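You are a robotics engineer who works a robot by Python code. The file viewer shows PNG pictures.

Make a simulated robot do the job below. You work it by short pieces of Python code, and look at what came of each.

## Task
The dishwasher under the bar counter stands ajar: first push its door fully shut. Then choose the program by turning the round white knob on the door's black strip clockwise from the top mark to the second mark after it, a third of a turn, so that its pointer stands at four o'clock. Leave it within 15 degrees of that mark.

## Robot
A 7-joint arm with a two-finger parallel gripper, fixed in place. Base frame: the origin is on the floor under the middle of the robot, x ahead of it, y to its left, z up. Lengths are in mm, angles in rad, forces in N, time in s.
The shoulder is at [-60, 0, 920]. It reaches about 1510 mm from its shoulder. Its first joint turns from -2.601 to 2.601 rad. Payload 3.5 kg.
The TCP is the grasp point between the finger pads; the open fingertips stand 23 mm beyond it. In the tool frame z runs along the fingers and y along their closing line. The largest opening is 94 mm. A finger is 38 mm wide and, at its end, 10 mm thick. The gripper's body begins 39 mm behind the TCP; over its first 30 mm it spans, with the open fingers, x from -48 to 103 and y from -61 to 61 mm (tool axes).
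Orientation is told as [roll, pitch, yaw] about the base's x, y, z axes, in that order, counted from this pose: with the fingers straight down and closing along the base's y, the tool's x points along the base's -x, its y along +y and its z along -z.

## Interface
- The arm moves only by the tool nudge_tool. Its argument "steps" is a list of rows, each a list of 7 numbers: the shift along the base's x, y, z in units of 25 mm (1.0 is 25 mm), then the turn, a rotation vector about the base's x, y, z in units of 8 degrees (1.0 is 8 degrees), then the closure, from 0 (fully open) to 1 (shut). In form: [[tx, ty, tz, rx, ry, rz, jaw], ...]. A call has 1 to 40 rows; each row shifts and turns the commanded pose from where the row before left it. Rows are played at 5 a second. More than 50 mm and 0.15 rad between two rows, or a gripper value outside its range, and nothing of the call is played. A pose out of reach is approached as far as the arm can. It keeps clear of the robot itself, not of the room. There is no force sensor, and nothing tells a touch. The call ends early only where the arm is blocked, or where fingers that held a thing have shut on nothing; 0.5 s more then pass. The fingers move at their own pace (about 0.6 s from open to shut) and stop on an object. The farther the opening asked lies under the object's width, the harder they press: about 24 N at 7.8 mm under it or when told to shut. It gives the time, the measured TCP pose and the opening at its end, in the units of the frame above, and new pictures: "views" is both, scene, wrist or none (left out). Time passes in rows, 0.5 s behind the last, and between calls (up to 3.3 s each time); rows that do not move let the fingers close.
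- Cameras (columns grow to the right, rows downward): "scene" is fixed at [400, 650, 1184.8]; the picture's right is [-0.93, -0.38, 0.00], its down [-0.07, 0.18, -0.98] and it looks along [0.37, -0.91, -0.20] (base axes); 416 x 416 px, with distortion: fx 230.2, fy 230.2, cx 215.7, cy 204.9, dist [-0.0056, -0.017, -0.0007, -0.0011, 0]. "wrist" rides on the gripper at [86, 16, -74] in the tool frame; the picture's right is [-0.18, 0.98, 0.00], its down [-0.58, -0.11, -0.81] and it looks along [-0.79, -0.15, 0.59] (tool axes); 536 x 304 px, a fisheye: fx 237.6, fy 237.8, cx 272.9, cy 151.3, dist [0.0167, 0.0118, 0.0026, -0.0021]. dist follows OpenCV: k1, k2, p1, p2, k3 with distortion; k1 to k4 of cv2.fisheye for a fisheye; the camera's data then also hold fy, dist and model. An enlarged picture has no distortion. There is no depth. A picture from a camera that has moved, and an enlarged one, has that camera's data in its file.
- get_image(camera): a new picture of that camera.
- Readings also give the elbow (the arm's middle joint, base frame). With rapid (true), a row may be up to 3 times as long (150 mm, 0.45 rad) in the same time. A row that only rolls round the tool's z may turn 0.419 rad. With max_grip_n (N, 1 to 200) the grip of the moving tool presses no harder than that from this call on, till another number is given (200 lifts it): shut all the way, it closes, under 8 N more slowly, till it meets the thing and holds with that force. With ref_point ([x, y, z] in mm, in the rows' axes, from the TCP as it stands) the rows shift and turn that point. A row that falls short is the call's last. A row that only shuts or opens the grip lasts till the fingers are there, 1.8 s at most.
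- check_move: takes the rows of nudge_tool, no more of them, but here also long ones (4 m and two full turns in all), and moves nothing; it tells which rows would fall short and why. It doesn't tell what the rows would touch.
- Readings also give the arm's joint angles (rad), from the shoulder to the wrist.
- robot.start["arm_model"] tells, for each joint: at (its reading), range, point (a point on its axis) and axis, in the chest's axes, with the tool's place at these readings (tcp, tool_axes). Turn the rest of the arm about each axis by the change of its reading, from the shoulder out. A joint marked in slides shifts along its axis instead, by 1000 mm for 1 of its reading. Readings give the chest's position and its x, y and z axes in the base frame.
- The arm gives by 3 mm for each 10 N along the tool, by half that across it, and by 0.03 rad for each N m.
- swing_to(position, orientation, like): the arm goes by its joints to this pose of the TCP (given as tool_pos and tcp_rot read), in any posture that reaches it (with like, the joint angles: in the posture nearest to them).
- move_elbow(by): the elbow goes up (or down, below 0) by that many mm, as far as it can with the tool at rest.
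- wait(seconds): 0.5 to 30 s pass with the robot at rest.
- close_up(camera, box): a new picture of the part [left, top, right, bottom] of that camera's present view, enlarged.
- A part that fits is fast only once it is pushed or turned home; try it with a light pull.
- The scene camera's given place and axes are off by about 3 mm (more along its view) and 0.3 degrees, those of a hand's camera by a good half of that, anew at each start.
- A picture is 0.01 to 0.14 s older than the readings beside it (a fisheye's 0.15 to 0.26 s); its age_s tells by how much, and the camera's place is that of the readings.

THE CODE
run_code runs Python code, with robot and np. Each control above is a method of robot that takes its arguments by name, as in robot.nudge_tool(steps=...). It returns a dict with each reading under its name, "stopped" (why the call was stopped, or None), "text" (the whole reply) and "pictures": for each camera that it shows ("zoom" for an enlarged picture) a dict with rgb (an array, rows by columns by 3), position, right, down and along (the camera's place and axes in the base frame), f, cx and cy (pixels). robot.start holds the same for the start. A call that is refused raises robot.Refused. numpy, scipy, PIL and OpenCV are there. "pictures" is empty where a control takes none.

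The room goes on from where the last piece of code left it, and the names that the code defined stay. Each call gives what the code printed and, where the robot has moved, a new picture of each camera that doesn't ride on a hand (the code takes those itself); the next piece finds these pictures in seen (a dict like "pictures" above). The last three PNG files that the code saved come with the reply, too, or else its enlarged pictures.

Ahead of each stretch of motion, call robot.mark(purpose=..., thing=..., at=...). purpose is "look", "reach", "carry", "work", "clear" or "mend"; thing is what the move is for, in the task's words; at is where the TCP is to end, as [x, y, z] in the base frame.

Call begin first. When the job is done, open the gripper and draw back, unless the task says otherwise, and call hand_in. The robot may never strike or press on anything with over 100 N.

Request:
begin()

```text
The code runs in /workdir/runs/start0.
clock: 0.0
tool_pos: [450.0, -642.2, 884.0]
tcp_rot: [0.0, 0.0, 0.0]
width: 94.2
joint angles: [0.899, 1.737, 0.131, 0.161, 0.0, -1.737, -0.897]
elbow: [389.1, -563.7, 1042.0]
chest position: [-60.8, -2.0, 919.8]
chest axes: [[1.0, -0.0002, 0.0004], [0.0002, 1.0, 0.0009], [-0.0004, -0.0009, 1.0]]
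at 0 s; pictures: scene
```

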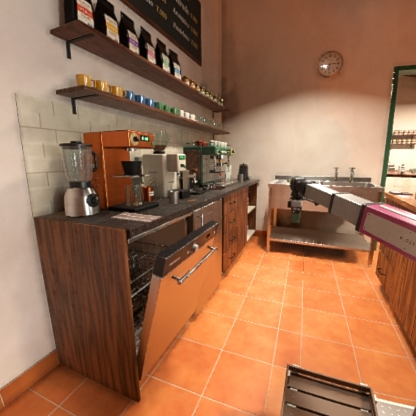

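```python
print(robot.start.keys())
print(robot.start['text'])
print(robot.start['arm_model'])
p=robot.start['pictures']['scene']
print({k:v for k,v in p.items() if k!='rgb'})
from PIL import Image
r=robot.close_up(camera='scene',box=[110,190,250,410])
Image.fromarray(r['pictures']['zoom']['rgb']).save('a.png')
print({k:v for k,v in r['pictures']['zoom'].items() if k!='rgb'}, r['pictures']['zoom']['rgb'].shape)
z1=r['pictures']['zoom']
r=robot.close_up(camera='scene',box=[155,215,225,285])
Image.fromarray(r['pictures']['zoom']['rgb']).save('b.png')
z2=r['pictures']['zoom']
r=robot.get_image(camera='wrist')
Image.fromarray(r['pictures']['wrist']['rgb']).save('c.png')
w0=r['pictures']['wrist']
print({k:v for k,v in w0.items() if k!='rgb'})
```

```text
dict_keys(['stopped', 'text', 'clock', 'tool_pos', 'tcp_rot', 'width', 'joint angles', 'elbow', 'chest position', 'chest axes', 'pictures', 'arm_model'])
clock: 0.0
tool_pos: [450.0, -642.2, 884.0]
tcp_rot: [0.0, 0.0, 0.0]
width: 94.2
joint angles: [0.899, 1.737, 0.131, 0.161, 0.0, -1.737, -0.897]
elbow: [389.1, -563.7, 1042.0]
chest position: [-60.8, -2.0, 919.8]
chest axes: [[1.0, -0.0002, 0.0004], [0.0002, 1.0, 0.0009], [-0.0004, -0.0009, 1.0]]
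{'at': [0.89815, 1.73713, 0.13125, 0.16005, -0.00087, -1.7359, -0.8978], 'range': [[-2.56563, 2.56563], [0.66323, 2.40855], [0.0, 0.40143], [0.0, 0.40143], [-2.86234, 2.86234], [-2.00713, 2.00713], [-3.00197, 3.00197]], 'point': [[0.3, 0.7, -129.1], [0.4, 0.8, 0.9], [339.1, -424.4, 92.4], [449.8, -563.2, 122.3], [449.8, -563.2, 122.3], [511.2, -640.4, 138.9], [511.2, -640.5, 73.9]], 'axis': [[-0.0004, -0.0009, -1.0], [-0.7822, -0.623, 0.0009], [0.6145, -0.7713, 0.166], [0.6145, -0.7713, 0.166], [0.6145, -0.7713, 0.166], [-0.7823, -0.6229, 0.0017], [-0.0003, -0.0024, -1.0]], 'slides': [False, False, True, True, False, False, False], 'tcp': [511.2, -640.8, -33.1], 'tool_axes': [[-1.0, 0.0006, 0.0003], [0.0006, 1.0, -0.0024], [-0.0003, -0.0024, -1.0]]}
{'position': array([ 400. ,  650. , 1184.8]), 'right': array([-0.9252, -0.3794,  0.    ]), 'down': array([-0.0743,  0.1811, -0.9807]), 'along': array([ 0.3721, -0.9073, -0.1958]), 'f': 230.2, 'cx': 215.7, 'cy': 204.9, 'fy': 230.2, 'dist': array([-0.0056, -0.017 , -0.0007, -0.0011,  0.    ]), 'model': 'radial', 'age_s': 0.087}
{'position': array([ 400. ,  650. , 1184.8]), 'right': array([-0.9252, -0.3794,  0.    ]), 'down': array([-0.0743,  0.1811, -0.9807]), 'along': array([ 0.3721, -0.9073, -0.1958]), 'f': 424.7, 'cx': 275.2, 'cy': 27.3, 'age_s': 0.087} (416, 416, 3)
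{'position': array([ 362.8, -625.5,  958.2]), 'right': array([1.860e-01, 9.826e-01, 8.000e-04]), 'down': array([ 0.579 , -0.1103,  0.8079]), 'along': array([ 0.7938, -0.1497, -0.5894]), 'f': 237.6, 'cx': 272.9, 'cy': 151.3, 'fy': 237.8, 'dist': array([ 0.0167,  0.0118,  0.0026, -0.0021]), 'model': 'fisheye', 'age_s': 0.191}
at 0 s; pictures: a.png, b.png, c.png
```

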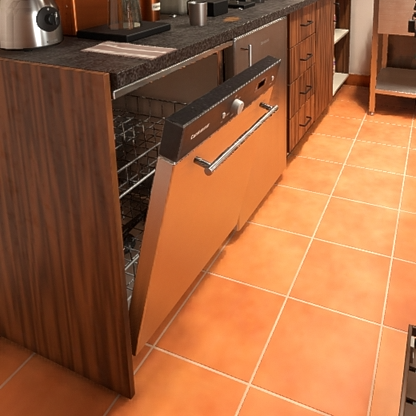

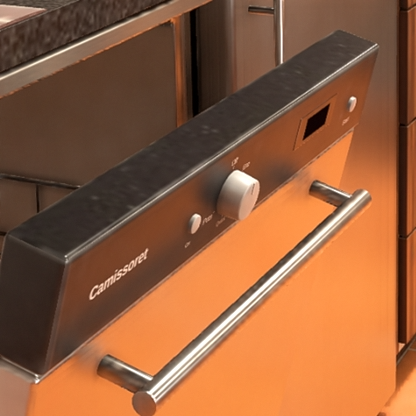

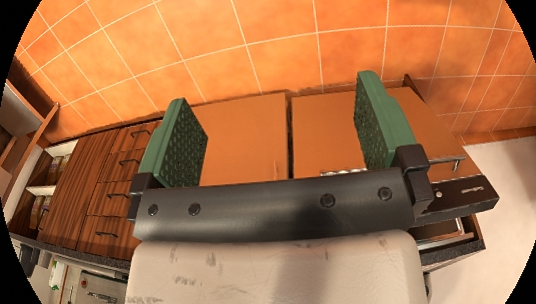

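```python
import cv2
def zoom(cam,box,name=None,up=2):
    r=robot.close_up(camera=cam,box=box)
    z=r['pictures']['zoom']
    if name:
        im=Image.fromarray(z['rgb']); im=im.resize((im.width*up,im.height*up),Image.LANCZOS); im.save(name)
    print({k:v for k,v in z.items() if k!='rgb'}, z['rgb'].shape)
    return z
z3=zoom('wrist',[400,140,520,260],'a.png')
z4=zoom('scene',[180,232,210,262],'b.png')
z5=zoom('wrist',[270,60,450,200],'c.png')
```

```text
{'position': array([ 362.8, -625.5,  958.2]), 'right': array([1.860e-01, 9.826e-01, 8.000e-04]), 'down': array([ 0.579 , -0.1103,  0.8079]), 'along': array([ 0.7938, -0.1497, -0.5894]), 'f': 450.6, 'cx': -265.7, 'cy': 108.2, 'age_s': 0.191} (536, 536, 3)
{'position': array([ 400. ,  650. , 1184.8]), 'right': array([-0.9252, -0.3794,  0.    ]), 'down': array([-0.0743,  0.1811, -0.9807]), 'along': array([ 0.3721, -0.9073, -0.1958]), 'f': 3181.4, 'cx': 493.4, 'cy': -374.5, 'age_s': 0.087} (416, 416, 3)
{'position': array([ 362.8, -625.5,  958.2]), 'right': array([1.860e-01, 9.826e-01, 8.000e-04]), 'down': array([ 0.579 , -0.1103,  0.8079]), 'along': array([ 0.7938, -0.1497, -0.5894]), 'f': 550.3, 'cx': 6.8, 'cy': 334.5, 'age_s': 0.191} (536, 536, 3)
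at 0 s; pictures: a.png, b.png, c.png
```

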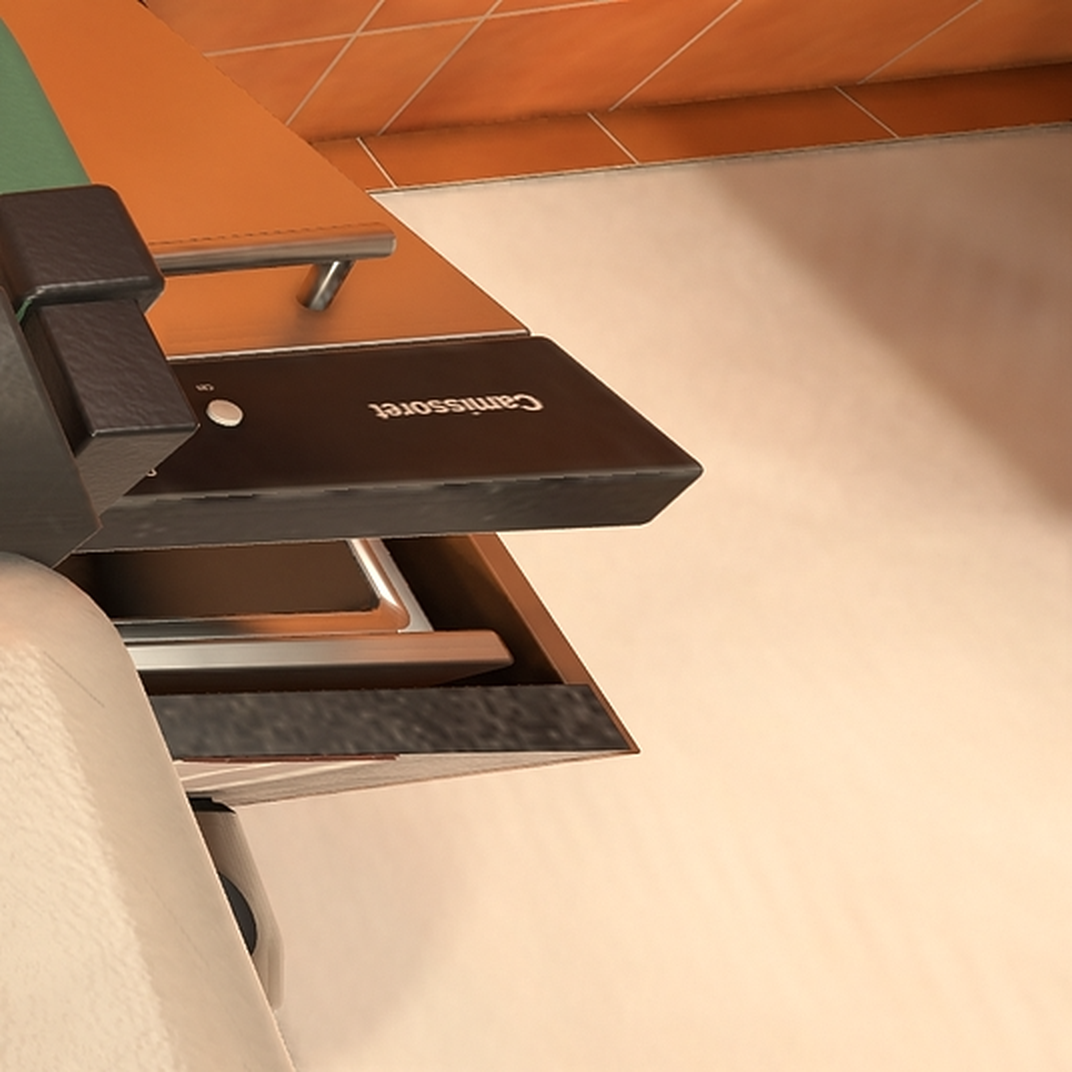

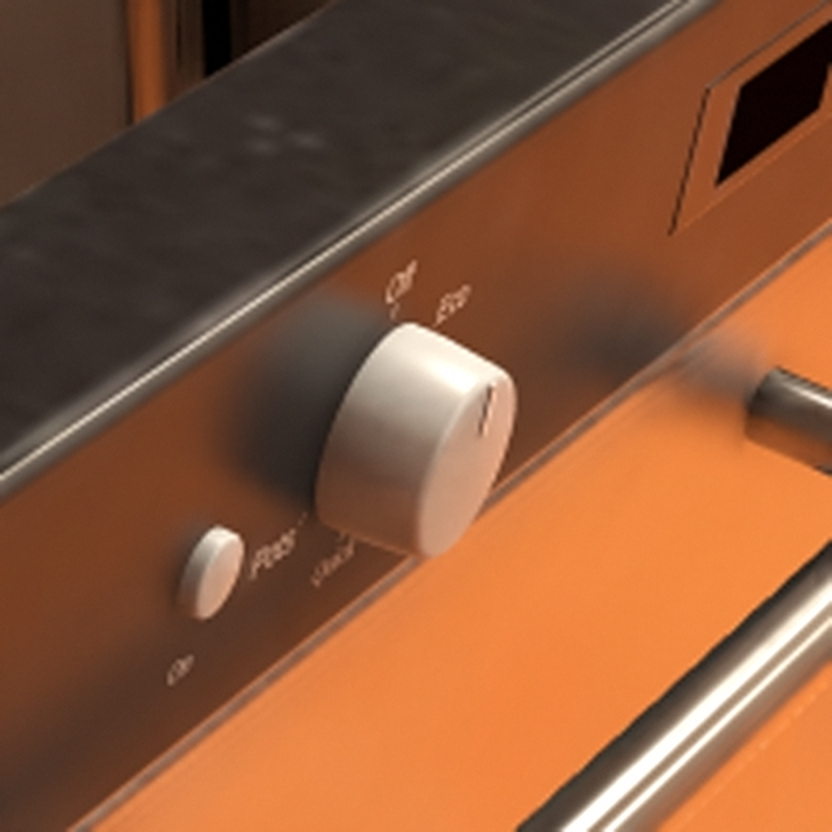

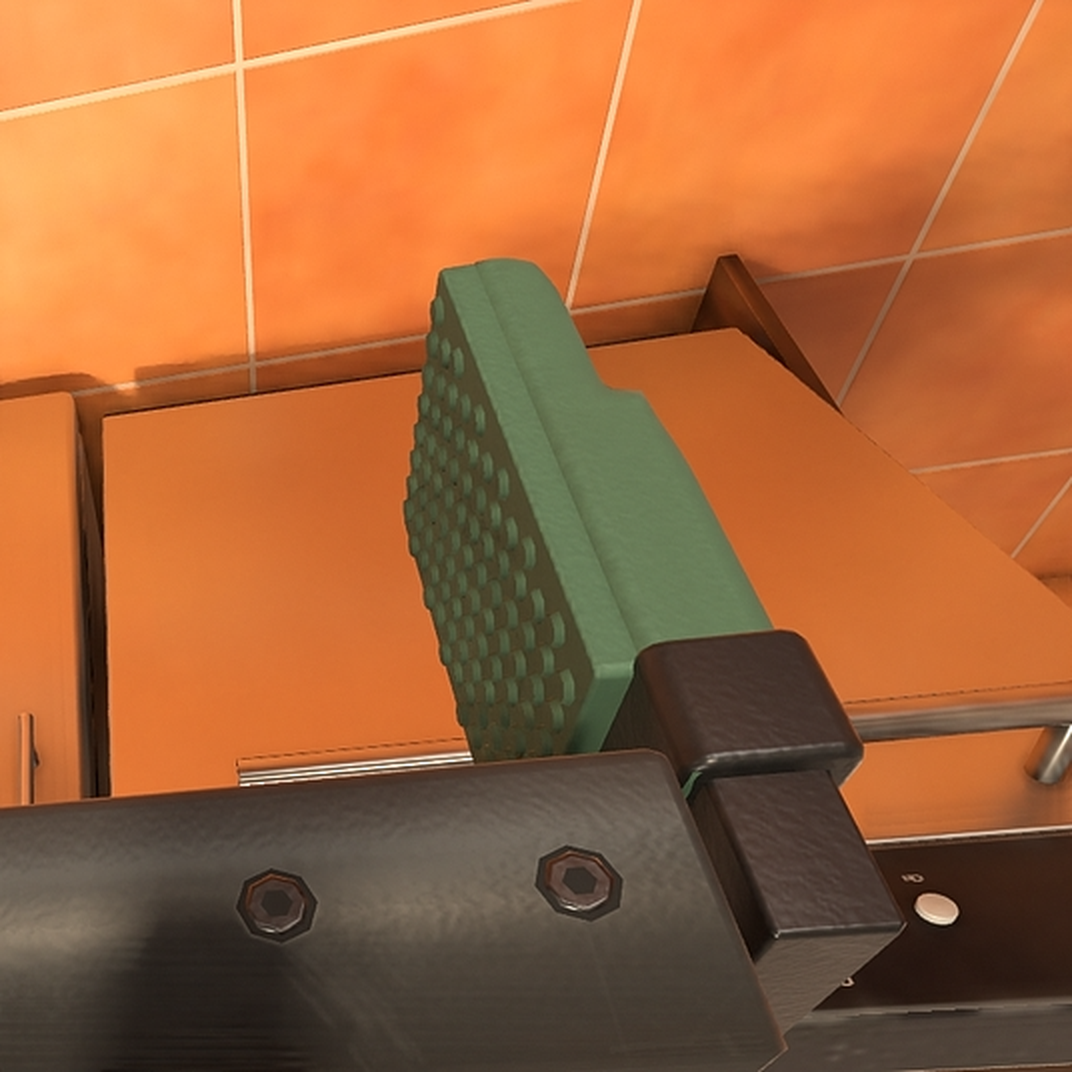

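```python
z6=zoom('scene',[120,220,190,290],'a.png')
z7=zoom('scene',[120,350,180,410],'b.png')
z8=zoom('scene',[175,205,235,265],'c.png')
```

```text
{'position': array([ 400. ,  650. , 1184.8]), 'right': array([-0.9252, -0.3794,  0.    ]), 'down': array([-0.0743,  0.1811, -0.9807]), 'along': array([ 0.3721, -0.9073, -0.1958]), 'f': 1363.4, 'cx': 568.2, 'cy': -89.8, 'age_s': 0.087} (416, 416, 3)
{'position': array([ 400. ,  650. , 1184.8]), 'right': array([-0.9252, -0.3794,  0.    ]), 'down': array([-0.0743,  0.1811, -0.9807]), 'along': array([ 0.3721, -0.9073, -0.1958]), 'f': 1491.3, 'cx': 640.8, 'cy': -946.2, 'age_s': 0.087} (416, 416, 3)
{'position': array([ 400. ,  650. , 1184.8]), 'right': array([-0.9252, -0.3794,  0.    ]), 'down': array([-0.0743,  0.1811, -0.9807]), 'along': array([ 0.3721, -0.9073, -0.1958]), 'f': 1593.1, 'cx': 281.7, 'cy': -0.7, 'age_s': 0.087} (416, 416, 3)
at 0 s; pictures: a.png, b.png, c.png
```

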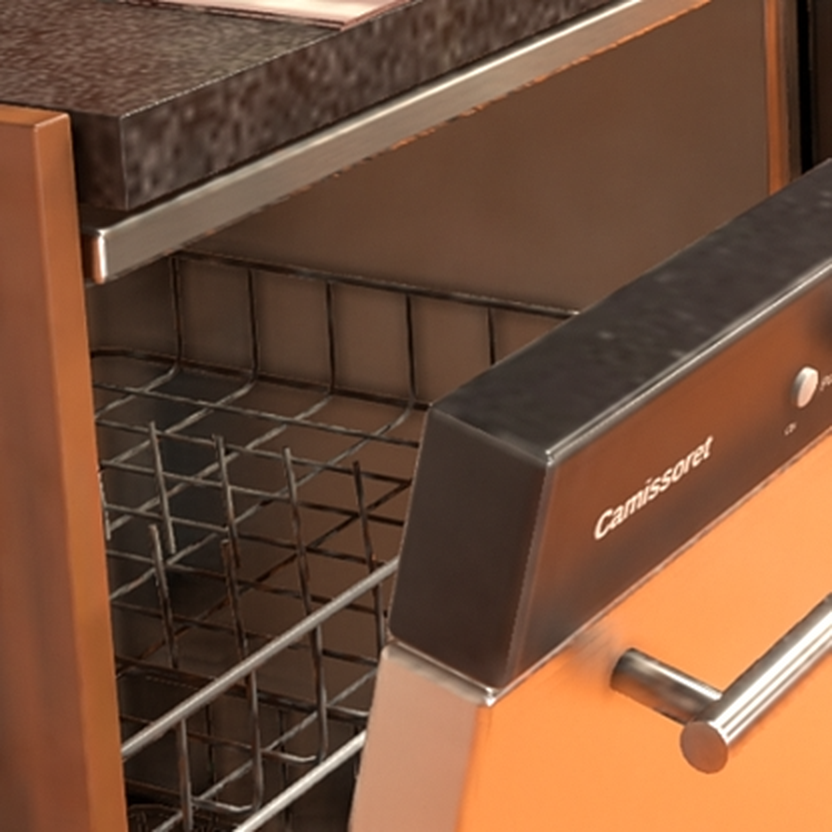

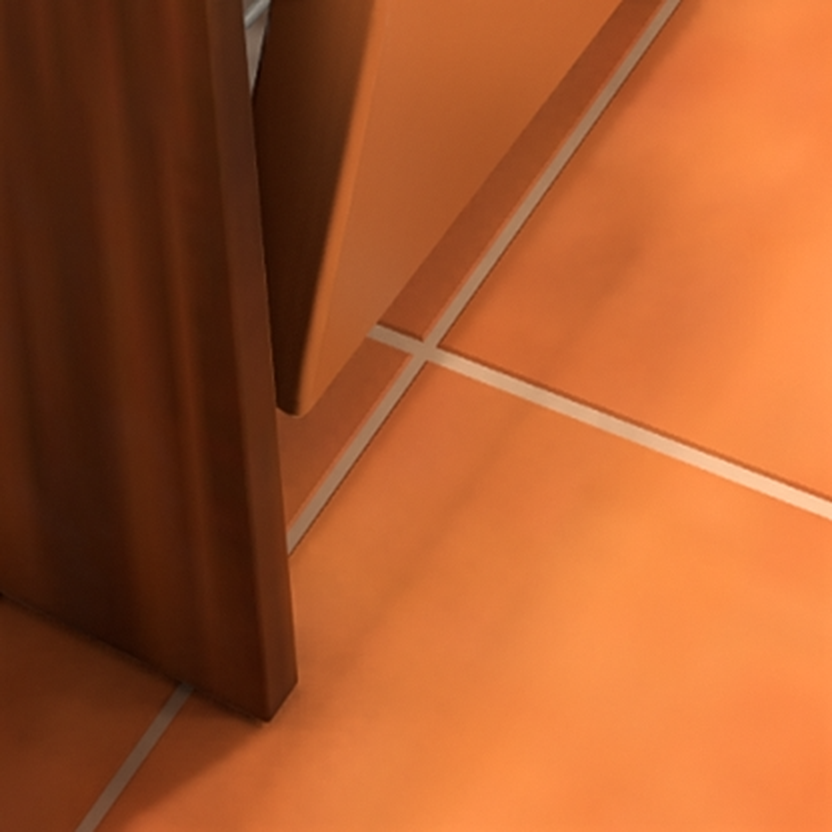

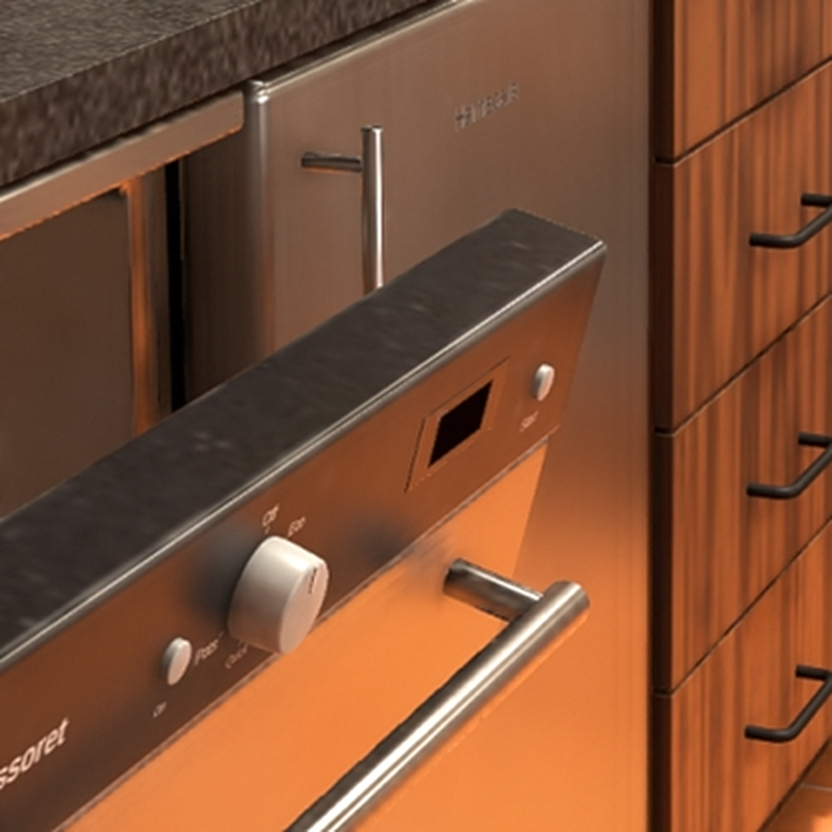

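```python
np.set_printoptions(precision=1,suppress=True)
def ray(z,u,v,up=2):
    u=(u+0.5)/up-0.5; v=(v+0.5)/up-0.5
    d=np.array(z['along'])+np.array(z['right'])*(u-z['cx'])/z['f']+np.array(z['down'])*(v-z['cy'])/z['f']
    return np.array(z['position'],float), d/np.linalg.norm(d)
def tri(*rays):
    A=np.zeros((3,3));b=np.zeros(3)
    for o,d in rays:
        M=np.eye(3)-np.outer(d,d);A+=M;b+=M@o
    p=np.linalg.solve(A,b)
    return p,[round(float(np.linalg.norm(np.cross(p-o,d))),1) for o,d in rays]
def hit(r,p0,n):
    o,d=r;n=np.array(n,float);return o+d*((np.array(p0)-o)@n)/(d@n)
def proj(z,p,up=2):
    q=np.array(p)-z['position'];a=q@z['along']
    return np.array([(q@z['right']/a*z['f']+z['cx']+.5)*up-.5,(q@z['down']/a*z['f']+z['cy']+.5)*up-.5])
F={}
for n,a,b in [('top front',(z3,702,467),(z6,549,459)),('top back',(z3,645,525),(z6,431,404)),('strip low',(z3,535,335),(z6,495,696)),
  ('button',(z3,225,412),(z6,809,388)),('counter top',(z3,637,751),(z6,123,117)),('counter low',(z3,590,685),(z6,128,210)),
  ('handle end',(z3,394,243),(z6,703,746)),('handle foot',(z3,314,303),(z6,625,672)),('door bottom',(z5,737,328),(z7,302,416)),('panel foot',(z5,722,255),(z7,297,682)),('panel foot2',(z5,738,254),(z7,269,722)),
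  ('C',(z3,541,403),(z6,595,527)),('t',(z3,369,410),(z6,712,446)),('rail',(z3,513,660),(z6,103,232))]:
    p,e=tri(ray(*a),ray(*b));F[n]=p;print(n,p,e)
print(hit(ray(z7,297,682),[0,0,0],[0,0,1]),hit(ray(z5,722,255),[0,0,0],[0,0,1]))
print('far top',hit(ray(z8,604,246),F['top front'],[0,0,1]), hit(ray(z8,514,209),F['top back'],[0,0,1]))
print('far bottom',hit(ray(z5,103,417),F['door bottom'],[0,0,1]))
print('counter',hit(ray(z6,412,0),F['counter top'],[0,0,1]))
```

```text
top front [921.6 -86.  787.4] [2.4, 2.4]
top back [969.7 -85.5 801.2] [3.6, 3.6]
strip low [949.5 -85.6 694.2] [3.9, 3.9]
button [ 929.8 -280.9  736.4] [3.4, 3.4]
counter top [1083.6  -70.6  897.1] [3.9, 3.9]
counter low [1085.1  -71.   862.3] [4.0, 4.0]
handle end [ 909.1 -156.3  645.7] [3.8, 3.8]
handle foot [ 958.4 -179.8  655.1] [4.9, 4.9]
door bottom [1110.1  -84.    98.3] [5.2, 5.2]
panel foot [1103.4  -64.    -0.7] [4.7, 4.7]
panel foot2 [1104.5  -49.    -1.1] [5.5, 5.5]
C [ 930.9 -124.9  743.9] [3.1, 3.1]
t [ 931.7 -207.4  740.7] [3.1, 3.1]
rail [1110.5  -84.6  844.8] [2.9, 2.9]
[1097.6  -61.4    0. ] [1108.8  -63.5    0. ]
far top [ 918.6 -662.9  787.4] [ 962.3 -660.3  801.2]
far bottom [1113.1 -675.5   98.3]
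counter [1078.  -228.6  897.1]
at 0 s; pictures: none, as the robot has not moved
```

```python
from scipy.spatial.transform import Rotation as Rot, Slerp
T=F['top front'];B=F['door bottom']
u=(T-B);u[1]=0;L=np.linalg.norm(u);u/=L;n=np.array([-u[2],0,u[0]]);print(L,u*100,n*100,np.degrees(np.arctan2(-u[0],u[2])))
for nm,a in [('far top',(z8,604,246)),('far strip low',(z8,556,430)),('off tick',(z4,395,312)),('knob base top',(z4,400,324)),('knob base bottom',(z4,328,530)),('disp tl',(z8,424,418)),('disp bl',(z8,408,490)),('disp tr',(z8,510,358)),('start',(z8,538,381)),('on',(z8,172,660)),('handle foot',(z8,455,577))]:
    p=hit(ray(*a),T,n);print(nm,p,round((p-T)@u,1))
R0=np.array([[-1,0,0],[0,1,0],[0,0,-1.]])
def Rtool(clock_deg):
    # tool z along +x, tool x at clock angle (cw from up, looking along +x)
    a=np.radians(clock_deg);x=np.array([0,-np.sin(a),np.cos(a)]);z=np.array([1.,0,0]);return np.column_stack([x,np.cross(z,x),z])
def Rof(rpy): return Rot.from_euler('xyz',rpy).as_matrix()@R0
def rows_from(P,Rs,J):
    rows=[]
    for i in range(1,len(P)):
        rv=Rot.from_matrix(Rs[i]@Rs[i-1].T).as_rotvec()
        rows.append([*((np.array(P[i])-P[i-1])/25),*(np.degrees(rv)/8),float(J[i])])
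    return [[float(x) for x in r] for r in rows]
am=robot.start['arm_model'];ch=np.array(robot.start['chest position']);CA=np.array(robot.start['chest axes']).T
def fk(q):
    Rm=np.eye(3);t=np.zeros(3);pts=[]
    for i in range(7):
        a=np.array(am['axis'][i]);p=np.array(am['point'][i]);d=q[i]-am['at'][i]
        if am['slides'][i]: t=t+Rm@(a*1000*d)
        else:
            Ri=Rot.from_rotvec(a*d).as_matrix();t=t+Rm@(p-Ri@p);Rm=Rm@Ri
        pts.append(ch+CA@(Rm@p+t))
    return ch+CA@(Rm@np.array(am['tcp'])+t),CA@Rm@np.array(am['tool_axes']).T,pts
from scipy.optimize import least_squares
def ik(p,R,q0):
    f=lambda q:np.r_[fk(q)[0]-p,300*Rot.from_matrix(fk(q)[1]@R.T).as_rotvec(),0.5*(q-q0)]
    return least_squares(f,q0).x
p0=np.array(robot.start['tool_pos'])
for ck in (-90,-60):
    R1=Rtool(ck);p1=np.array([850,-430,745.])
    N=24;s=np.linspace(0,1,N+1);s=0.5*(3*s**2-2*s**3)+0.5*s
    Rs=Slerp([0,1],Rot.from_matrix([R0,R1]))(s).as_matrix();P=[p0+(p1-p0)*k for k in s]
    print(ck,np.degrees(Rot.from_matrix(R1@R0.T).magnitude()))
    q=np.array(am['at'])
    for i in range(N+1):
        q=ik(P[i],Rs[i],q)
        if i%3==0: print(np.round(q,2).tolist(),P[i],Rs[i][:,2]*10)
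    print(robot.check_move(steps=rows_from(P,Rs,s))['text'])
```

```text
714.4242474548439 [-26.4   0.   96.5] [-96.5   0.  -26.4] 15.29920652167207
far top [ 922.4 -672.7  784.5] -3.1
far strip low [ 948.1 -676.6  690.8] -100.2
off tick [ 929.7 -350.1  758. ] -30.5
knob base top [ 930.7 -354.   754.1] -34.6
knob base bottom [ 941.3 -343.7  715.4] -74.7
disp tl [ 929.7 -489.5  757.9] -30.6
disp bl [ 938.9 -492.9  724.3] -65.5
disp tr [ 930.  -579.9  757. ] -31.6
start [ 937.1 -628.6  730.8] -58.7
on [ 937.7 -290.7  728.5] -61.1
handle foot [ 959.5 -585.1  649.1] -143.4
-90 119.99999999999999
[0.9, 1.73, 0.13, 0.16, -0.0, -1.73, -0.9] [ 450.  -642.2  884. ] [  0.   0. -10.]
[0.88, 1.72, 0.13, 0.16, 0.15, -1.72, -0.76] [ 483.6 -624.4  872.3] [ 1.1  1.  -9.9]
[0.86, 1.69, 0.14, 0.17, 0.35, -1.66, -0.58] [ 531.2 -599.1  855.8] [ 2.7  2.1 -9.4]
[0.83, 1.64, 0.14, 0.17, 0.58, -1.53, -0.39] [ 588.3 -568.8  835.9] [ 4.7  3.  -8.3]
[0.78, 1.58, 0.14, 0.16, 0.81, -1.34, -0.24] [ 650.  -536.1  814.5] [ 6.7  3.3 -6.7]
[0.72, 1.51, 0.14, 0.16, 1.05, -1.1, -0.15] [ 711.7 -503.4  793.1] [ 8.3  3.  -4.7]
[0.65, 1.45, 0.14, 0.17, 1.32, -0.86, -0.14] [ 768.8 -473.1  773.2] [ 9.4  2.1 -2.7]
[0.58, 1.4, 0.14, 0.17, 1.61, -0.67, -0.24] [ 816.4 -447.8  756.7] [ 9.9  1.  -1.1]
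[0.53, 1.37, 0.15, 0.18, 1.9, -0.56, -0.39] [ 850. -430.  745.] [10.  0. -0.]
every row is in reach
-60 138.59037789072914
[0.9, 1.73, 0.13, 0.16, -0.0, -1.73, -0.9] [ 450.  -642.2  884. ] [  0.   0. -10.]
[0.88, 1.72, 0.14, 0.17, 0.15, -1.76, -0.73] [ 483.6 -624.4  872.3] [ 0.9  1.3 -9.9]
[0.86, 1.68, 0.14, 0.17, 0.37, -1.74, -0.49] [ 531.2 -599.1  855.8] [ 2.3  2.8 -9.3]
[0.84, 1.63, 0.15, 0.17, 0.63, -1.64, -0.23] [ 588.3 -568.8  835.9] [ 4.2  4.  -8.1]
[0.79, 1.57, 0.15, 0.17, 0.88, -1.45, 0.0] [ 650.  -536.1  814.5] [ 6.3  4.5 -6.3]
[0.73, 1.51, 0.14, 0.17, 1.13, -1.21, 0.16] [ 711.7 -503.4  793.1] [ 8.1  4.  -4.2]
[0.66, 1.44, 0.14, 0.17, 1.38, -0.94, 0.24] [ 768.8 -473.1  773.2] [ 9.3  2.8 -2.3]
[0.59, 1.4, 0.15, 0.17, 1.64, -0.71, 0.23] [ 816.4 -447.8  756.7] [ 9.9  1.3 -0.9]
[0.53, 1.37, 0.15, 0.18, 1.9, -0.56, 0.13] [ 850. -430.  745.] [10.  0. -0.]
every row is in reach
at 0 s; pictures: scene
```

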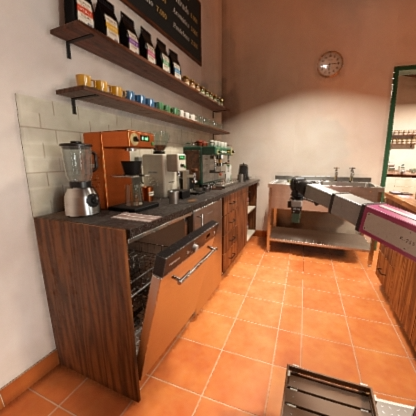

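```python
R1=Rtool(-60);p1=np.array([865,-430,735.])
N=20;s=np.linspace(0,1,N+1);s=0.4*(3*s**2-2*s**3)+0.6*s
Rs=Slerp([0,1],Rot.from_matrix([R0,R1]))(s).as_matrix();P=[p0+(p1-p0)*k for k in s]
rows=rows_from(P,Rs,np.clip(s*1.3,0,1))
print(max(np.linalg.norm(r[3:6]) for r in rows)*np.radians(8))
robot.mark(purpose='reach',thing='dishwasher door',at=p1.tolist())
r=robot.nudge_tool(steps=rows,views='both');print(r['text'])
cmdP=p1.copy();cmdR=R1.copy()
def save(z,name,up=2):
    im=Image.fromarray(z['rgb']); im.resize((im.width*up,im.height*up),Image.LANCZOS).save(name)
w1=r['pictures']['wrist'];save(w1,'a.png')
z9=zoom('scene',[170,205,250,285],'b.png')
```

```text
0.14488961850600543
clock: 5.1
tool_pos: [865.8, -430.9, 737.5]
tcp_rot: [1.568, 0.526, -1.571]
width: 0.2
joint angles: [0.52, 1.365, 0.161, 0.187, 1.908, -0.555, 0.133]
elbow: [611.7, -384.4, 759.6]
joints allow a turn about the tool's z of: [2.793, -3.142]
chest position: [-60.6, -1.7, 919.8]
chest axes: [[1.0, 0.0001, 0.0002], [-0.0001, 1.0, 0.0005], [-0.0002, -0.0005, 1.0]]
{'position': array([ 400. ,  650. , 1184.8]), 'right': array([-0.9, -0.4,  0. ]), 'down': array([-0.1,  0.2, -1. ]), 'along': array([ 0.4, -0.9, -0.2]), 'f': 1194.4, 'cx': 237.3, 'cy': -0.6, 'age_s': 0.079} (416, 416, 3)
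at 5 s; pictures: scene, a.png, b.png
```

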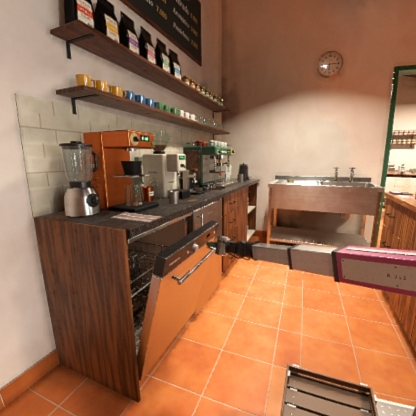

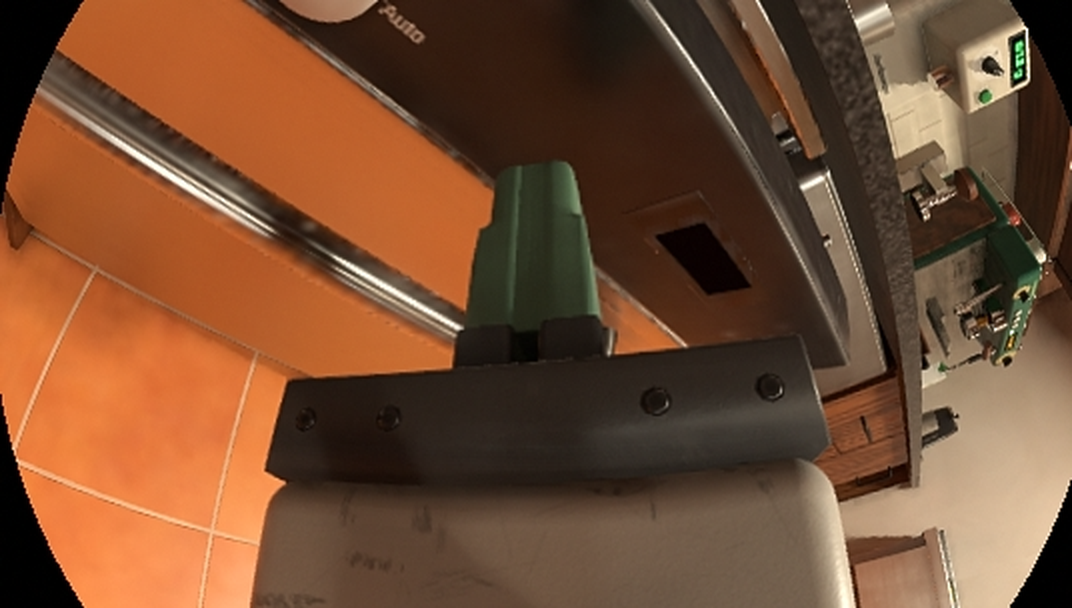

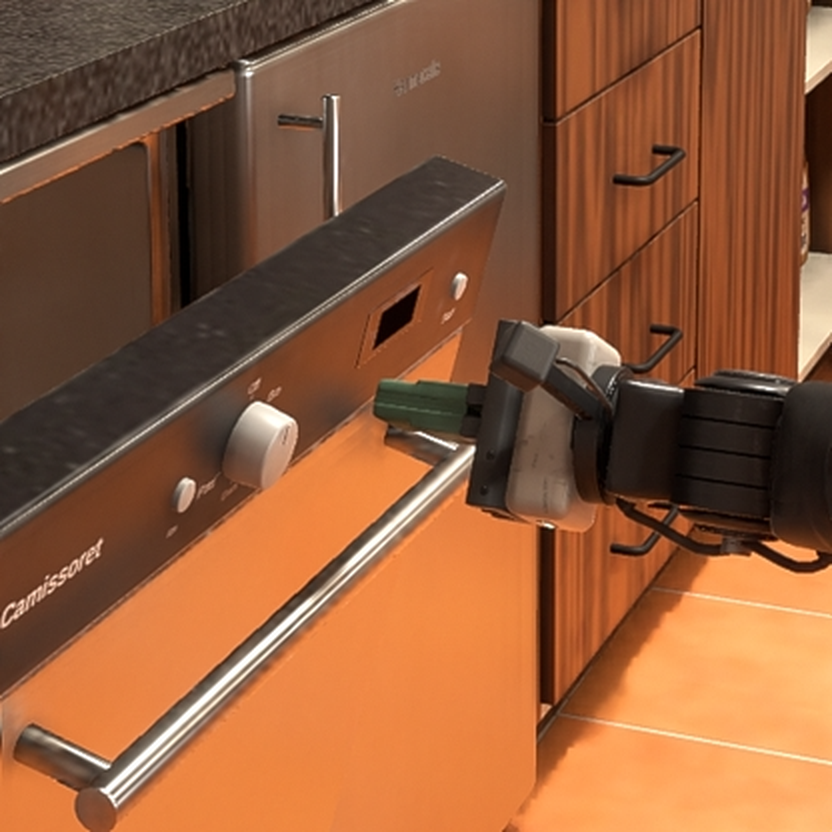

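```python
def fray(z,u,v,up=2):
    u=(u+0.5)/up-0.5; v=(v+0.5)/up-0.5
    x=(u-z['cx'])/z['f'];y=(v-z['cy'])/z['fy'];td=np.hypot(x,y);k=z['dist'];t=td
    for _ in range(30): t=td/(1+k[0]*t**2+k[1]*t**4+k[2]*t**6+k[3]*t**8)
    d=np.cos(t)*z['along']+np.sin(t)*(x*z['right']+y*z['down'])/td
    return np.array(z['position'],float),d/np.linalg.norm(d)
print(w1['position'])
for nm,a,b in [('disp tl',(703,220),(z8,441,418)),('disp bl',(656,236),(z8,428,467)),('disp tr',(751,286),(z8,493,379)),('disp br',(707,295),(z8,480,428)),('far top',(845,365),(z8,604,246)),('fridge corner',(820,178),(z8,260,88)),('rail end',(823,150),(z8,243,92))]:
    print(nm,*tri(fray(w1,*a),ray(*b)),hit(fray(w1,*a),T,n))
print('auto tick',hit(fray(w1,378,4),T,n))
print(proj(z9,np.array(r['tool_pos'])+[23,0,0]))
```

```text
[ 789.4 -364.2  794.3]
disp tl [ 927.5 -503.3  755.9] [2.1, 2.1] [ 929.9 -507.1  757.1]
disp bl [ 936.9 -509.   731.4] [2.0, 2.0] [ 936.4 -509.1  733.5]
disp tr [ 926.9 -558.   756.3] [2.3, 2.3] [ 930.  -565.   756.9]
disp br [ 937.  -564.7  730.7] [2.0, 2.0] [ 936.7 -565.7  732.4]
far top [ 920.6 -675.6  784.1] [2.7, 2.7] [ 922.6 -687.6  783.9]
fridge corner [1130.2 -731.6  829.6] [1.0, 1.0] [ 916.1 -501.2  807.7]
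rail end [1112.6 -681.4  840.1] [1.4, 1.4] [ 914.8 -487.8  812.5]
auto tick [ 938.9 -363.3  724.5]
[394.6 394.1]
at 5 s; pictures: none, as the robot has not moved
```

```python
H=np.array([1135,-430,120.]);c0=np.array([935.5,-430,736.])
def arc(a): return H+Rot.from_rotvec([0,np.radians(a),0]).apply(c0-H)-[23,0,0]
angs=[-1.2,-0.3,0.6,1.7,3,4.4,5.8,7.2,8.6,10,11.2,12.3,13.2,13.9,14.5,14.9,15.25,15.55]
P=[cmdP,np.array([881,-430,734.])]+[arc(a) for a in angs]
P[2][2]=734.5
print(np.array(P))
rows=rows_from(P,[cmdR]*len(P),[1]*len(P))
robot.mark(purpose='work',thing='dishwasher door',at=P[-1].tolist())
r=robot.nudge_tool(steps=rows,views='both');print(r['text'])
cmdP=P[-1].copy()
w2=r['pictures']['wrist'];save(w2,'a.png')
z10=zoom('scene',[115,205,215,305],'b.png')
z11=zoom('scene',[118,222,168,272],'c.png')
```

```text
[[ 865.  -430.   735. ]
 [ 881.  -430.   734. ]
 [ 899.6 -430.   734.5]
 [ 909.3 -430.   734.9]
 [ 919.  -430.   738.1]
 [ 930.9 -430.   741.6]
 [ 945.  -430.   745.6]
 [ 960.3 -430.   749.5]
 [ 975.8 -430.   753. ]
 [ 991.3 -430.   756.1]
 [1006.9 -430.   758.9]
 [1022.5 -430.   761.3]
 [1035.9 -430.   763. ]
 [1048.3 -430.   764.4]
 [1058.4 -430.   765.3]
 [1066.3 -430.   765.9]
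 [1073.1 -430.   766.3]
 [1077.6 -430.   766.6]
 [1081.6 -430.   766.8]
 [1084.9 -430.   766.9]]
clock: 9.1
tool_pos: [1076.0, -428.2, 767.9]
tcp_rot: [1.566, 0.526, -1.571]
width: 0.2
joint angles: [0.417, 1.429, 0.251, 0.274, 1.866, -0.44, 0.199]
elbow: [816.4, -388.2, 785.3]
joints allow a turn about the tool's z of: [2.793, -3.142]
chest position: [-61.1, -1.5, 919.7]
chest axes: [[1.0, -0.0001, 0.0005], [0.0001, 1.0, 0.0004], [-0.0005, -0.0004, 1.0]]
{'position': array([ 400. ,  650. , 1184.8]), 'right': array([-0.9, -0.4,  0. ]), 'down': array([-0.1,  0.2, -1. ]), 'along': array([ 0.4, -0.9, -0.2]), 'f': 952.7, 'cx': 418.4, 'cy': -0.5, 'age_s': 0.042} (416, 416, 3)
{'position': array([ 400. ,  650. , 1184.8]), 'right': array([-0.9, -0.4,  0. ]), 'down': array([-0.1,  0.2, -1. ]), 'along': array([ 0.4, -0.9, -0.2]), 'f': 1908.9, 'cx': 811.5, 'cy': -142.3, 'age_s': 0.042} (416, 416, 3)
at 9 s; pictures: scene, a.png, b.png, c.png
```

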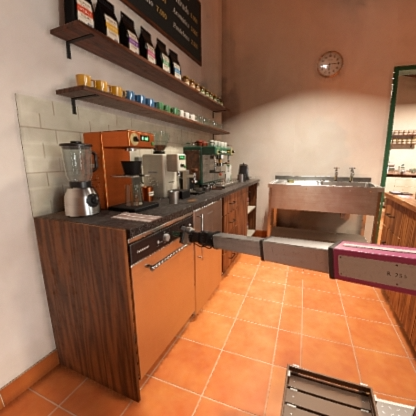

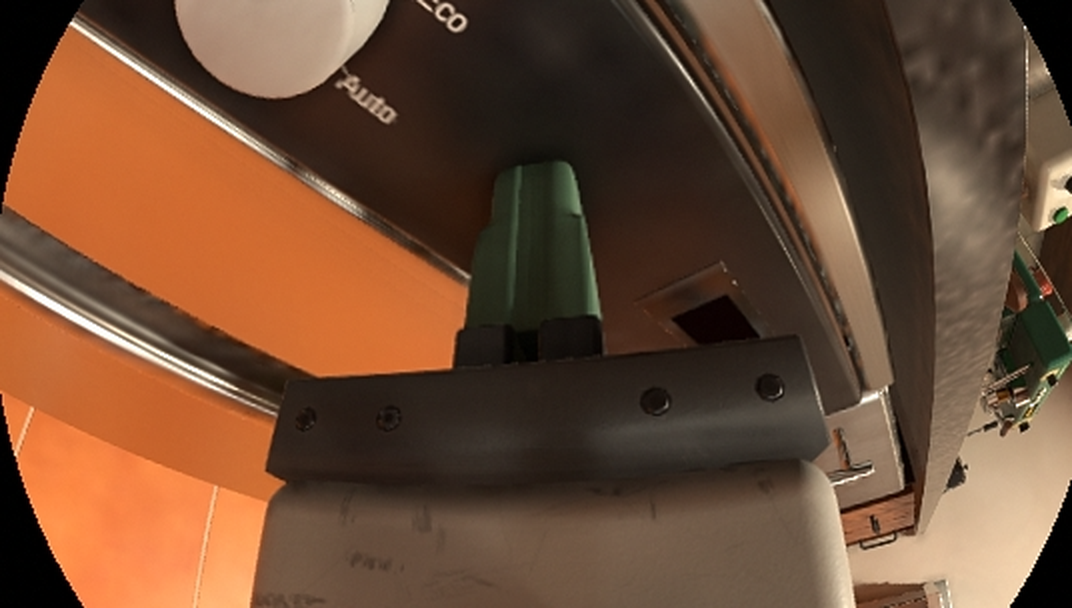

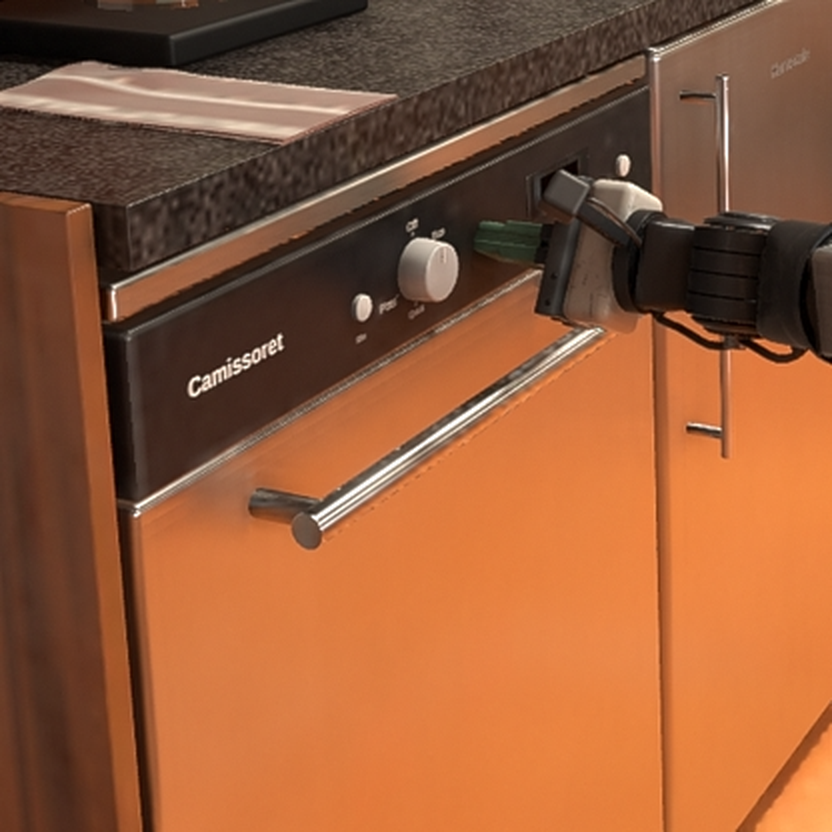

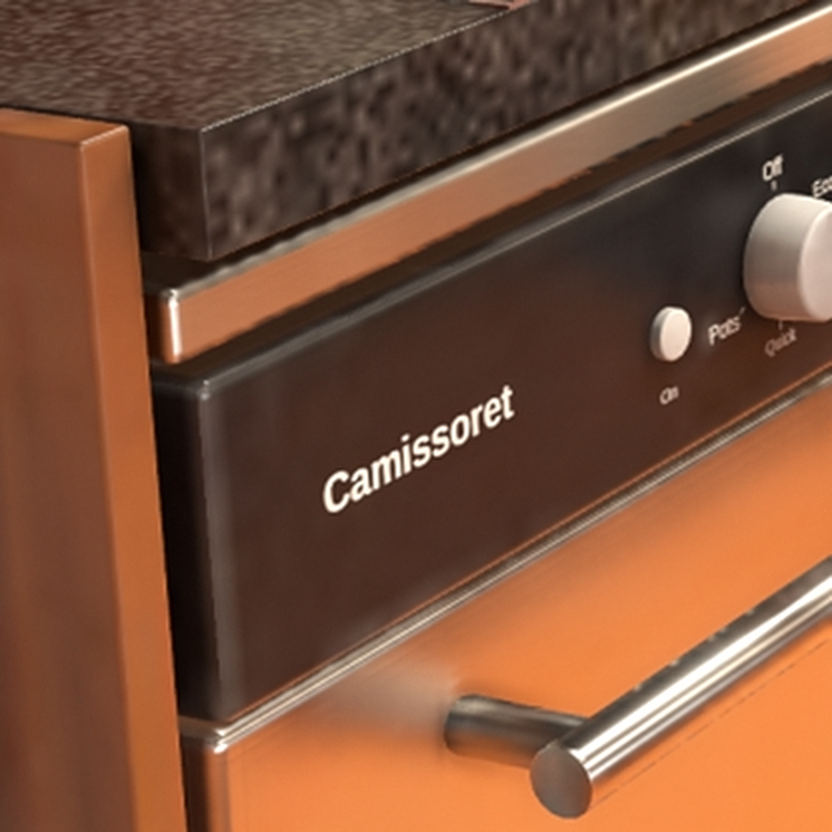

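```python
z12=zoom('scene',[120,350,180,410],'a.png')
z13=zoom('scene',[175,205,205,235],'b.png')
z14=zoom('wrist',[380,130,480,230],'c.png')
for nm,a in [('rail',(z11,174,293)),('rail low',(z11,177,358)),('door top',(z11,205,384)),('strip low',(z11,220,741)),('open top',(z6,549,459)),('open strip low',(z6,493,698)),('open bottom',(z7,302,416)),('panel top',(z11,128,126)),('panel top2',(z11,82,143)),('panel foot',(z7,297,682)),('panel foot2',(z7,269,722))]:
    print(nm,hit(ray(*a),[0,-85,0],[0,1,0]),hit(ray(*a),[0,-64,0],[0,1,0]))
```

```text
{'position': array([ 400. ,  650. , 1184.8]), 'right': array([-0.9, -0.4,  0. ]), 'down': array([-0.1,  0.2, -1. ]), 'along': array([ 0.4, -0.9, -0.2]), 'f': 1491.3, 'cx': 640.8, 'cy': -946.2, 'age_s': 0.042} (416, 416, 3)
{'position': array([ 400. ,  650. , 1184.8]), 'right': array([-0.9, -0.4,  0. ]), 'down': array([-0.1,  0.2, -1. ]), 'along': array([ 0.4, -0.9, -0.2]), 'f': 3191.1, 'cx': 563.8, 'cy': -1.4, 'age_s': 0.042} (416, 416, 3)
{'position': array([ 999.9, -362. ,  825.1]), 'right': array([ 0. , -0.7,  0.8]), 'down': array([-0.8, -0.4, -0.4]), 'along': array([ 0.6, -0.6, -0.5]), 'f': 740.0, 'cx': -357.6, 'cy': 142.2, 'age_s': 0.178} (536, 536, 3)
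rail [1111.3  -85.   841.2] [1091.  -64.  851.]
rail low [1112.   -85.   823.1] [1091.7  -64.   833.5]
door top [1103.2  -85.   817.2] [1083.1  -64.   827.7]
strip low [1107.5  -85.   715.6] [1087.3  -64.   729. ]
open top [920.1 -85.  785.6] [905.3 -64.  797. ]
open strip low [948.4 -85.  690. ] [932.8 -64.  704.1]
open bottom [1107.7  -85.    92.7] [1087.5  -64.   123.9]
panel top [1122.4  -85.   885.4] [1101.7  -64.   893.9]
panel top2 [1138.5  -85.   878.8] [1117.4  -64.   887.6]
panel foot [1120.7  -85.   -39.3] [1100.1  -64.    -4.4]
panel foot2 [1136.8  -85.   -66.8] [1115.8  -64.   -31. ]
at 9 s; pictures: a.png, b.png, c.png
```

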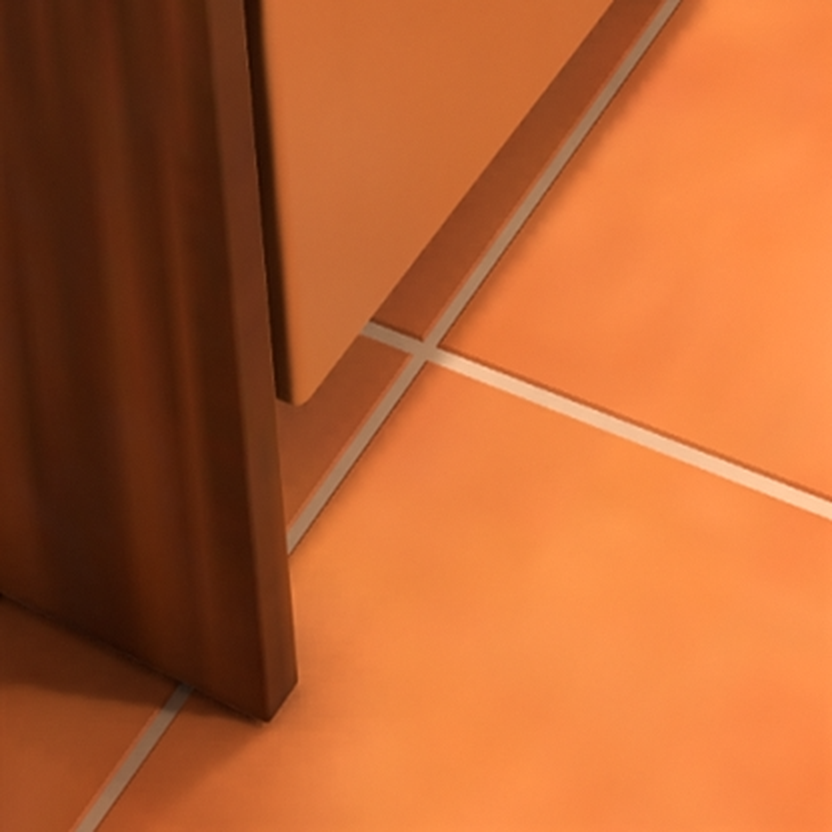

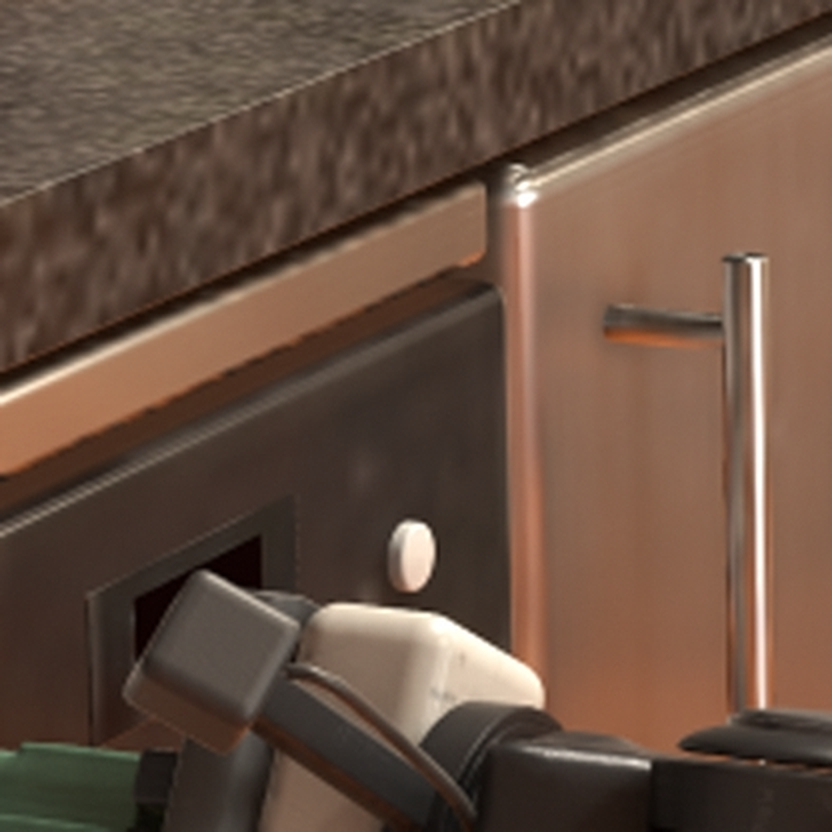

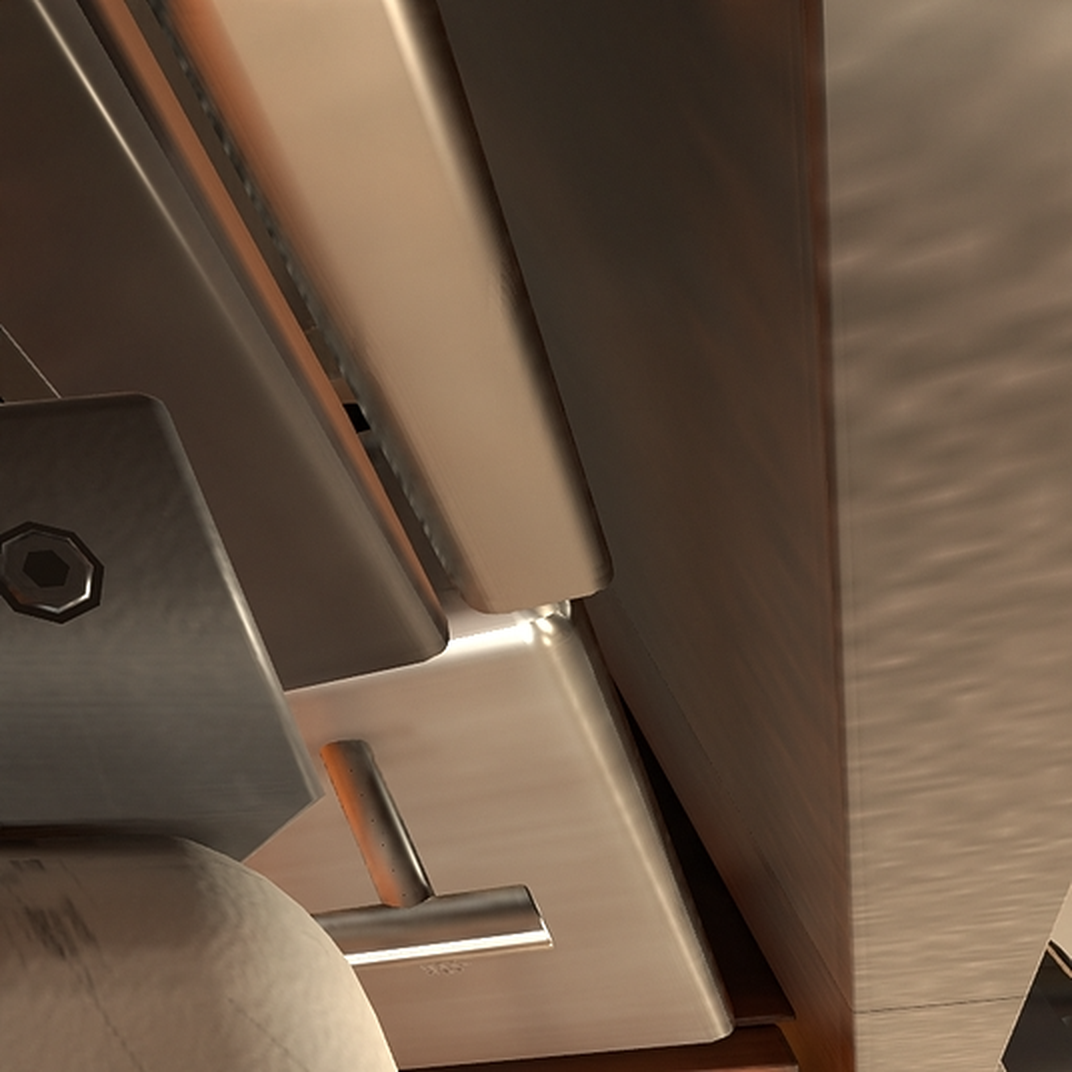

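```python
robot.mark(purpose='work',thing='dishwasher door',at=(cmdP+[7,0,0]).tolist())
r=robot.nudge_tool(steps=[[7/4/25,0,0,0,0,0,1]]*4,views='both');print(r['text'])
cmdP=cmdP+[7,0,0];print(cmdP)
w3=r['pictures']['wrist'];save(w3,'a.png')
z15=zoom('wrist',[380,130,480,230],'b.png')
z16=zoom('scene',[118,222,168,272],'c.png')
```

```text
clock: 10.1
tool_pos: [1076.0, -428.2, 767.8]
tcp_rot: [1.568, 0.526, -1.571]
width: 0.2
joint angles: [0.417, 1.429, 0.251, 0.274, 1.869, -0.44, 0.195]
elbow: [816.4, -388.2, 785.3]
joints allow a turn about the tool's z of: [2.793, -3.142]
chest position: [-61.3, -1.5, 919.7]
chest axes: [[1.0, -0.0001, 0.0008], [0.0001, 1.0, 0.0004], [-0.0008, -0.0004, 1.0]]
[1091.9 -430.   766.9]
{'position': array([ 999.9, -362. ,  825. ]), 'right': array([ 0. , -0.7,  0.8]), 'down': array([-0.8, -0.4, -0.4]), 'along': array([ 0.6, -0.6, -0.5]), 'f': 740.0, 'cx': -357.6, 'cy': 142.2, 'age_s': 0.183} (536, 536, 3)
{'position': array([ 400. ,  650. , 1184.8]), 'right': array([-0.9, -0.4,  0. ]), 'down': array([-0.1,  0.2, -1. ]), 'along': array([ 0.4, -0.9, -0.2]), 'f': 1908.9, 'cx': 811.5, 'cy': -142.3, 'age_s': 0.046} (416, 416, 3)
at 10 s; pictures: scene, a.png, b.png, c.png
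```

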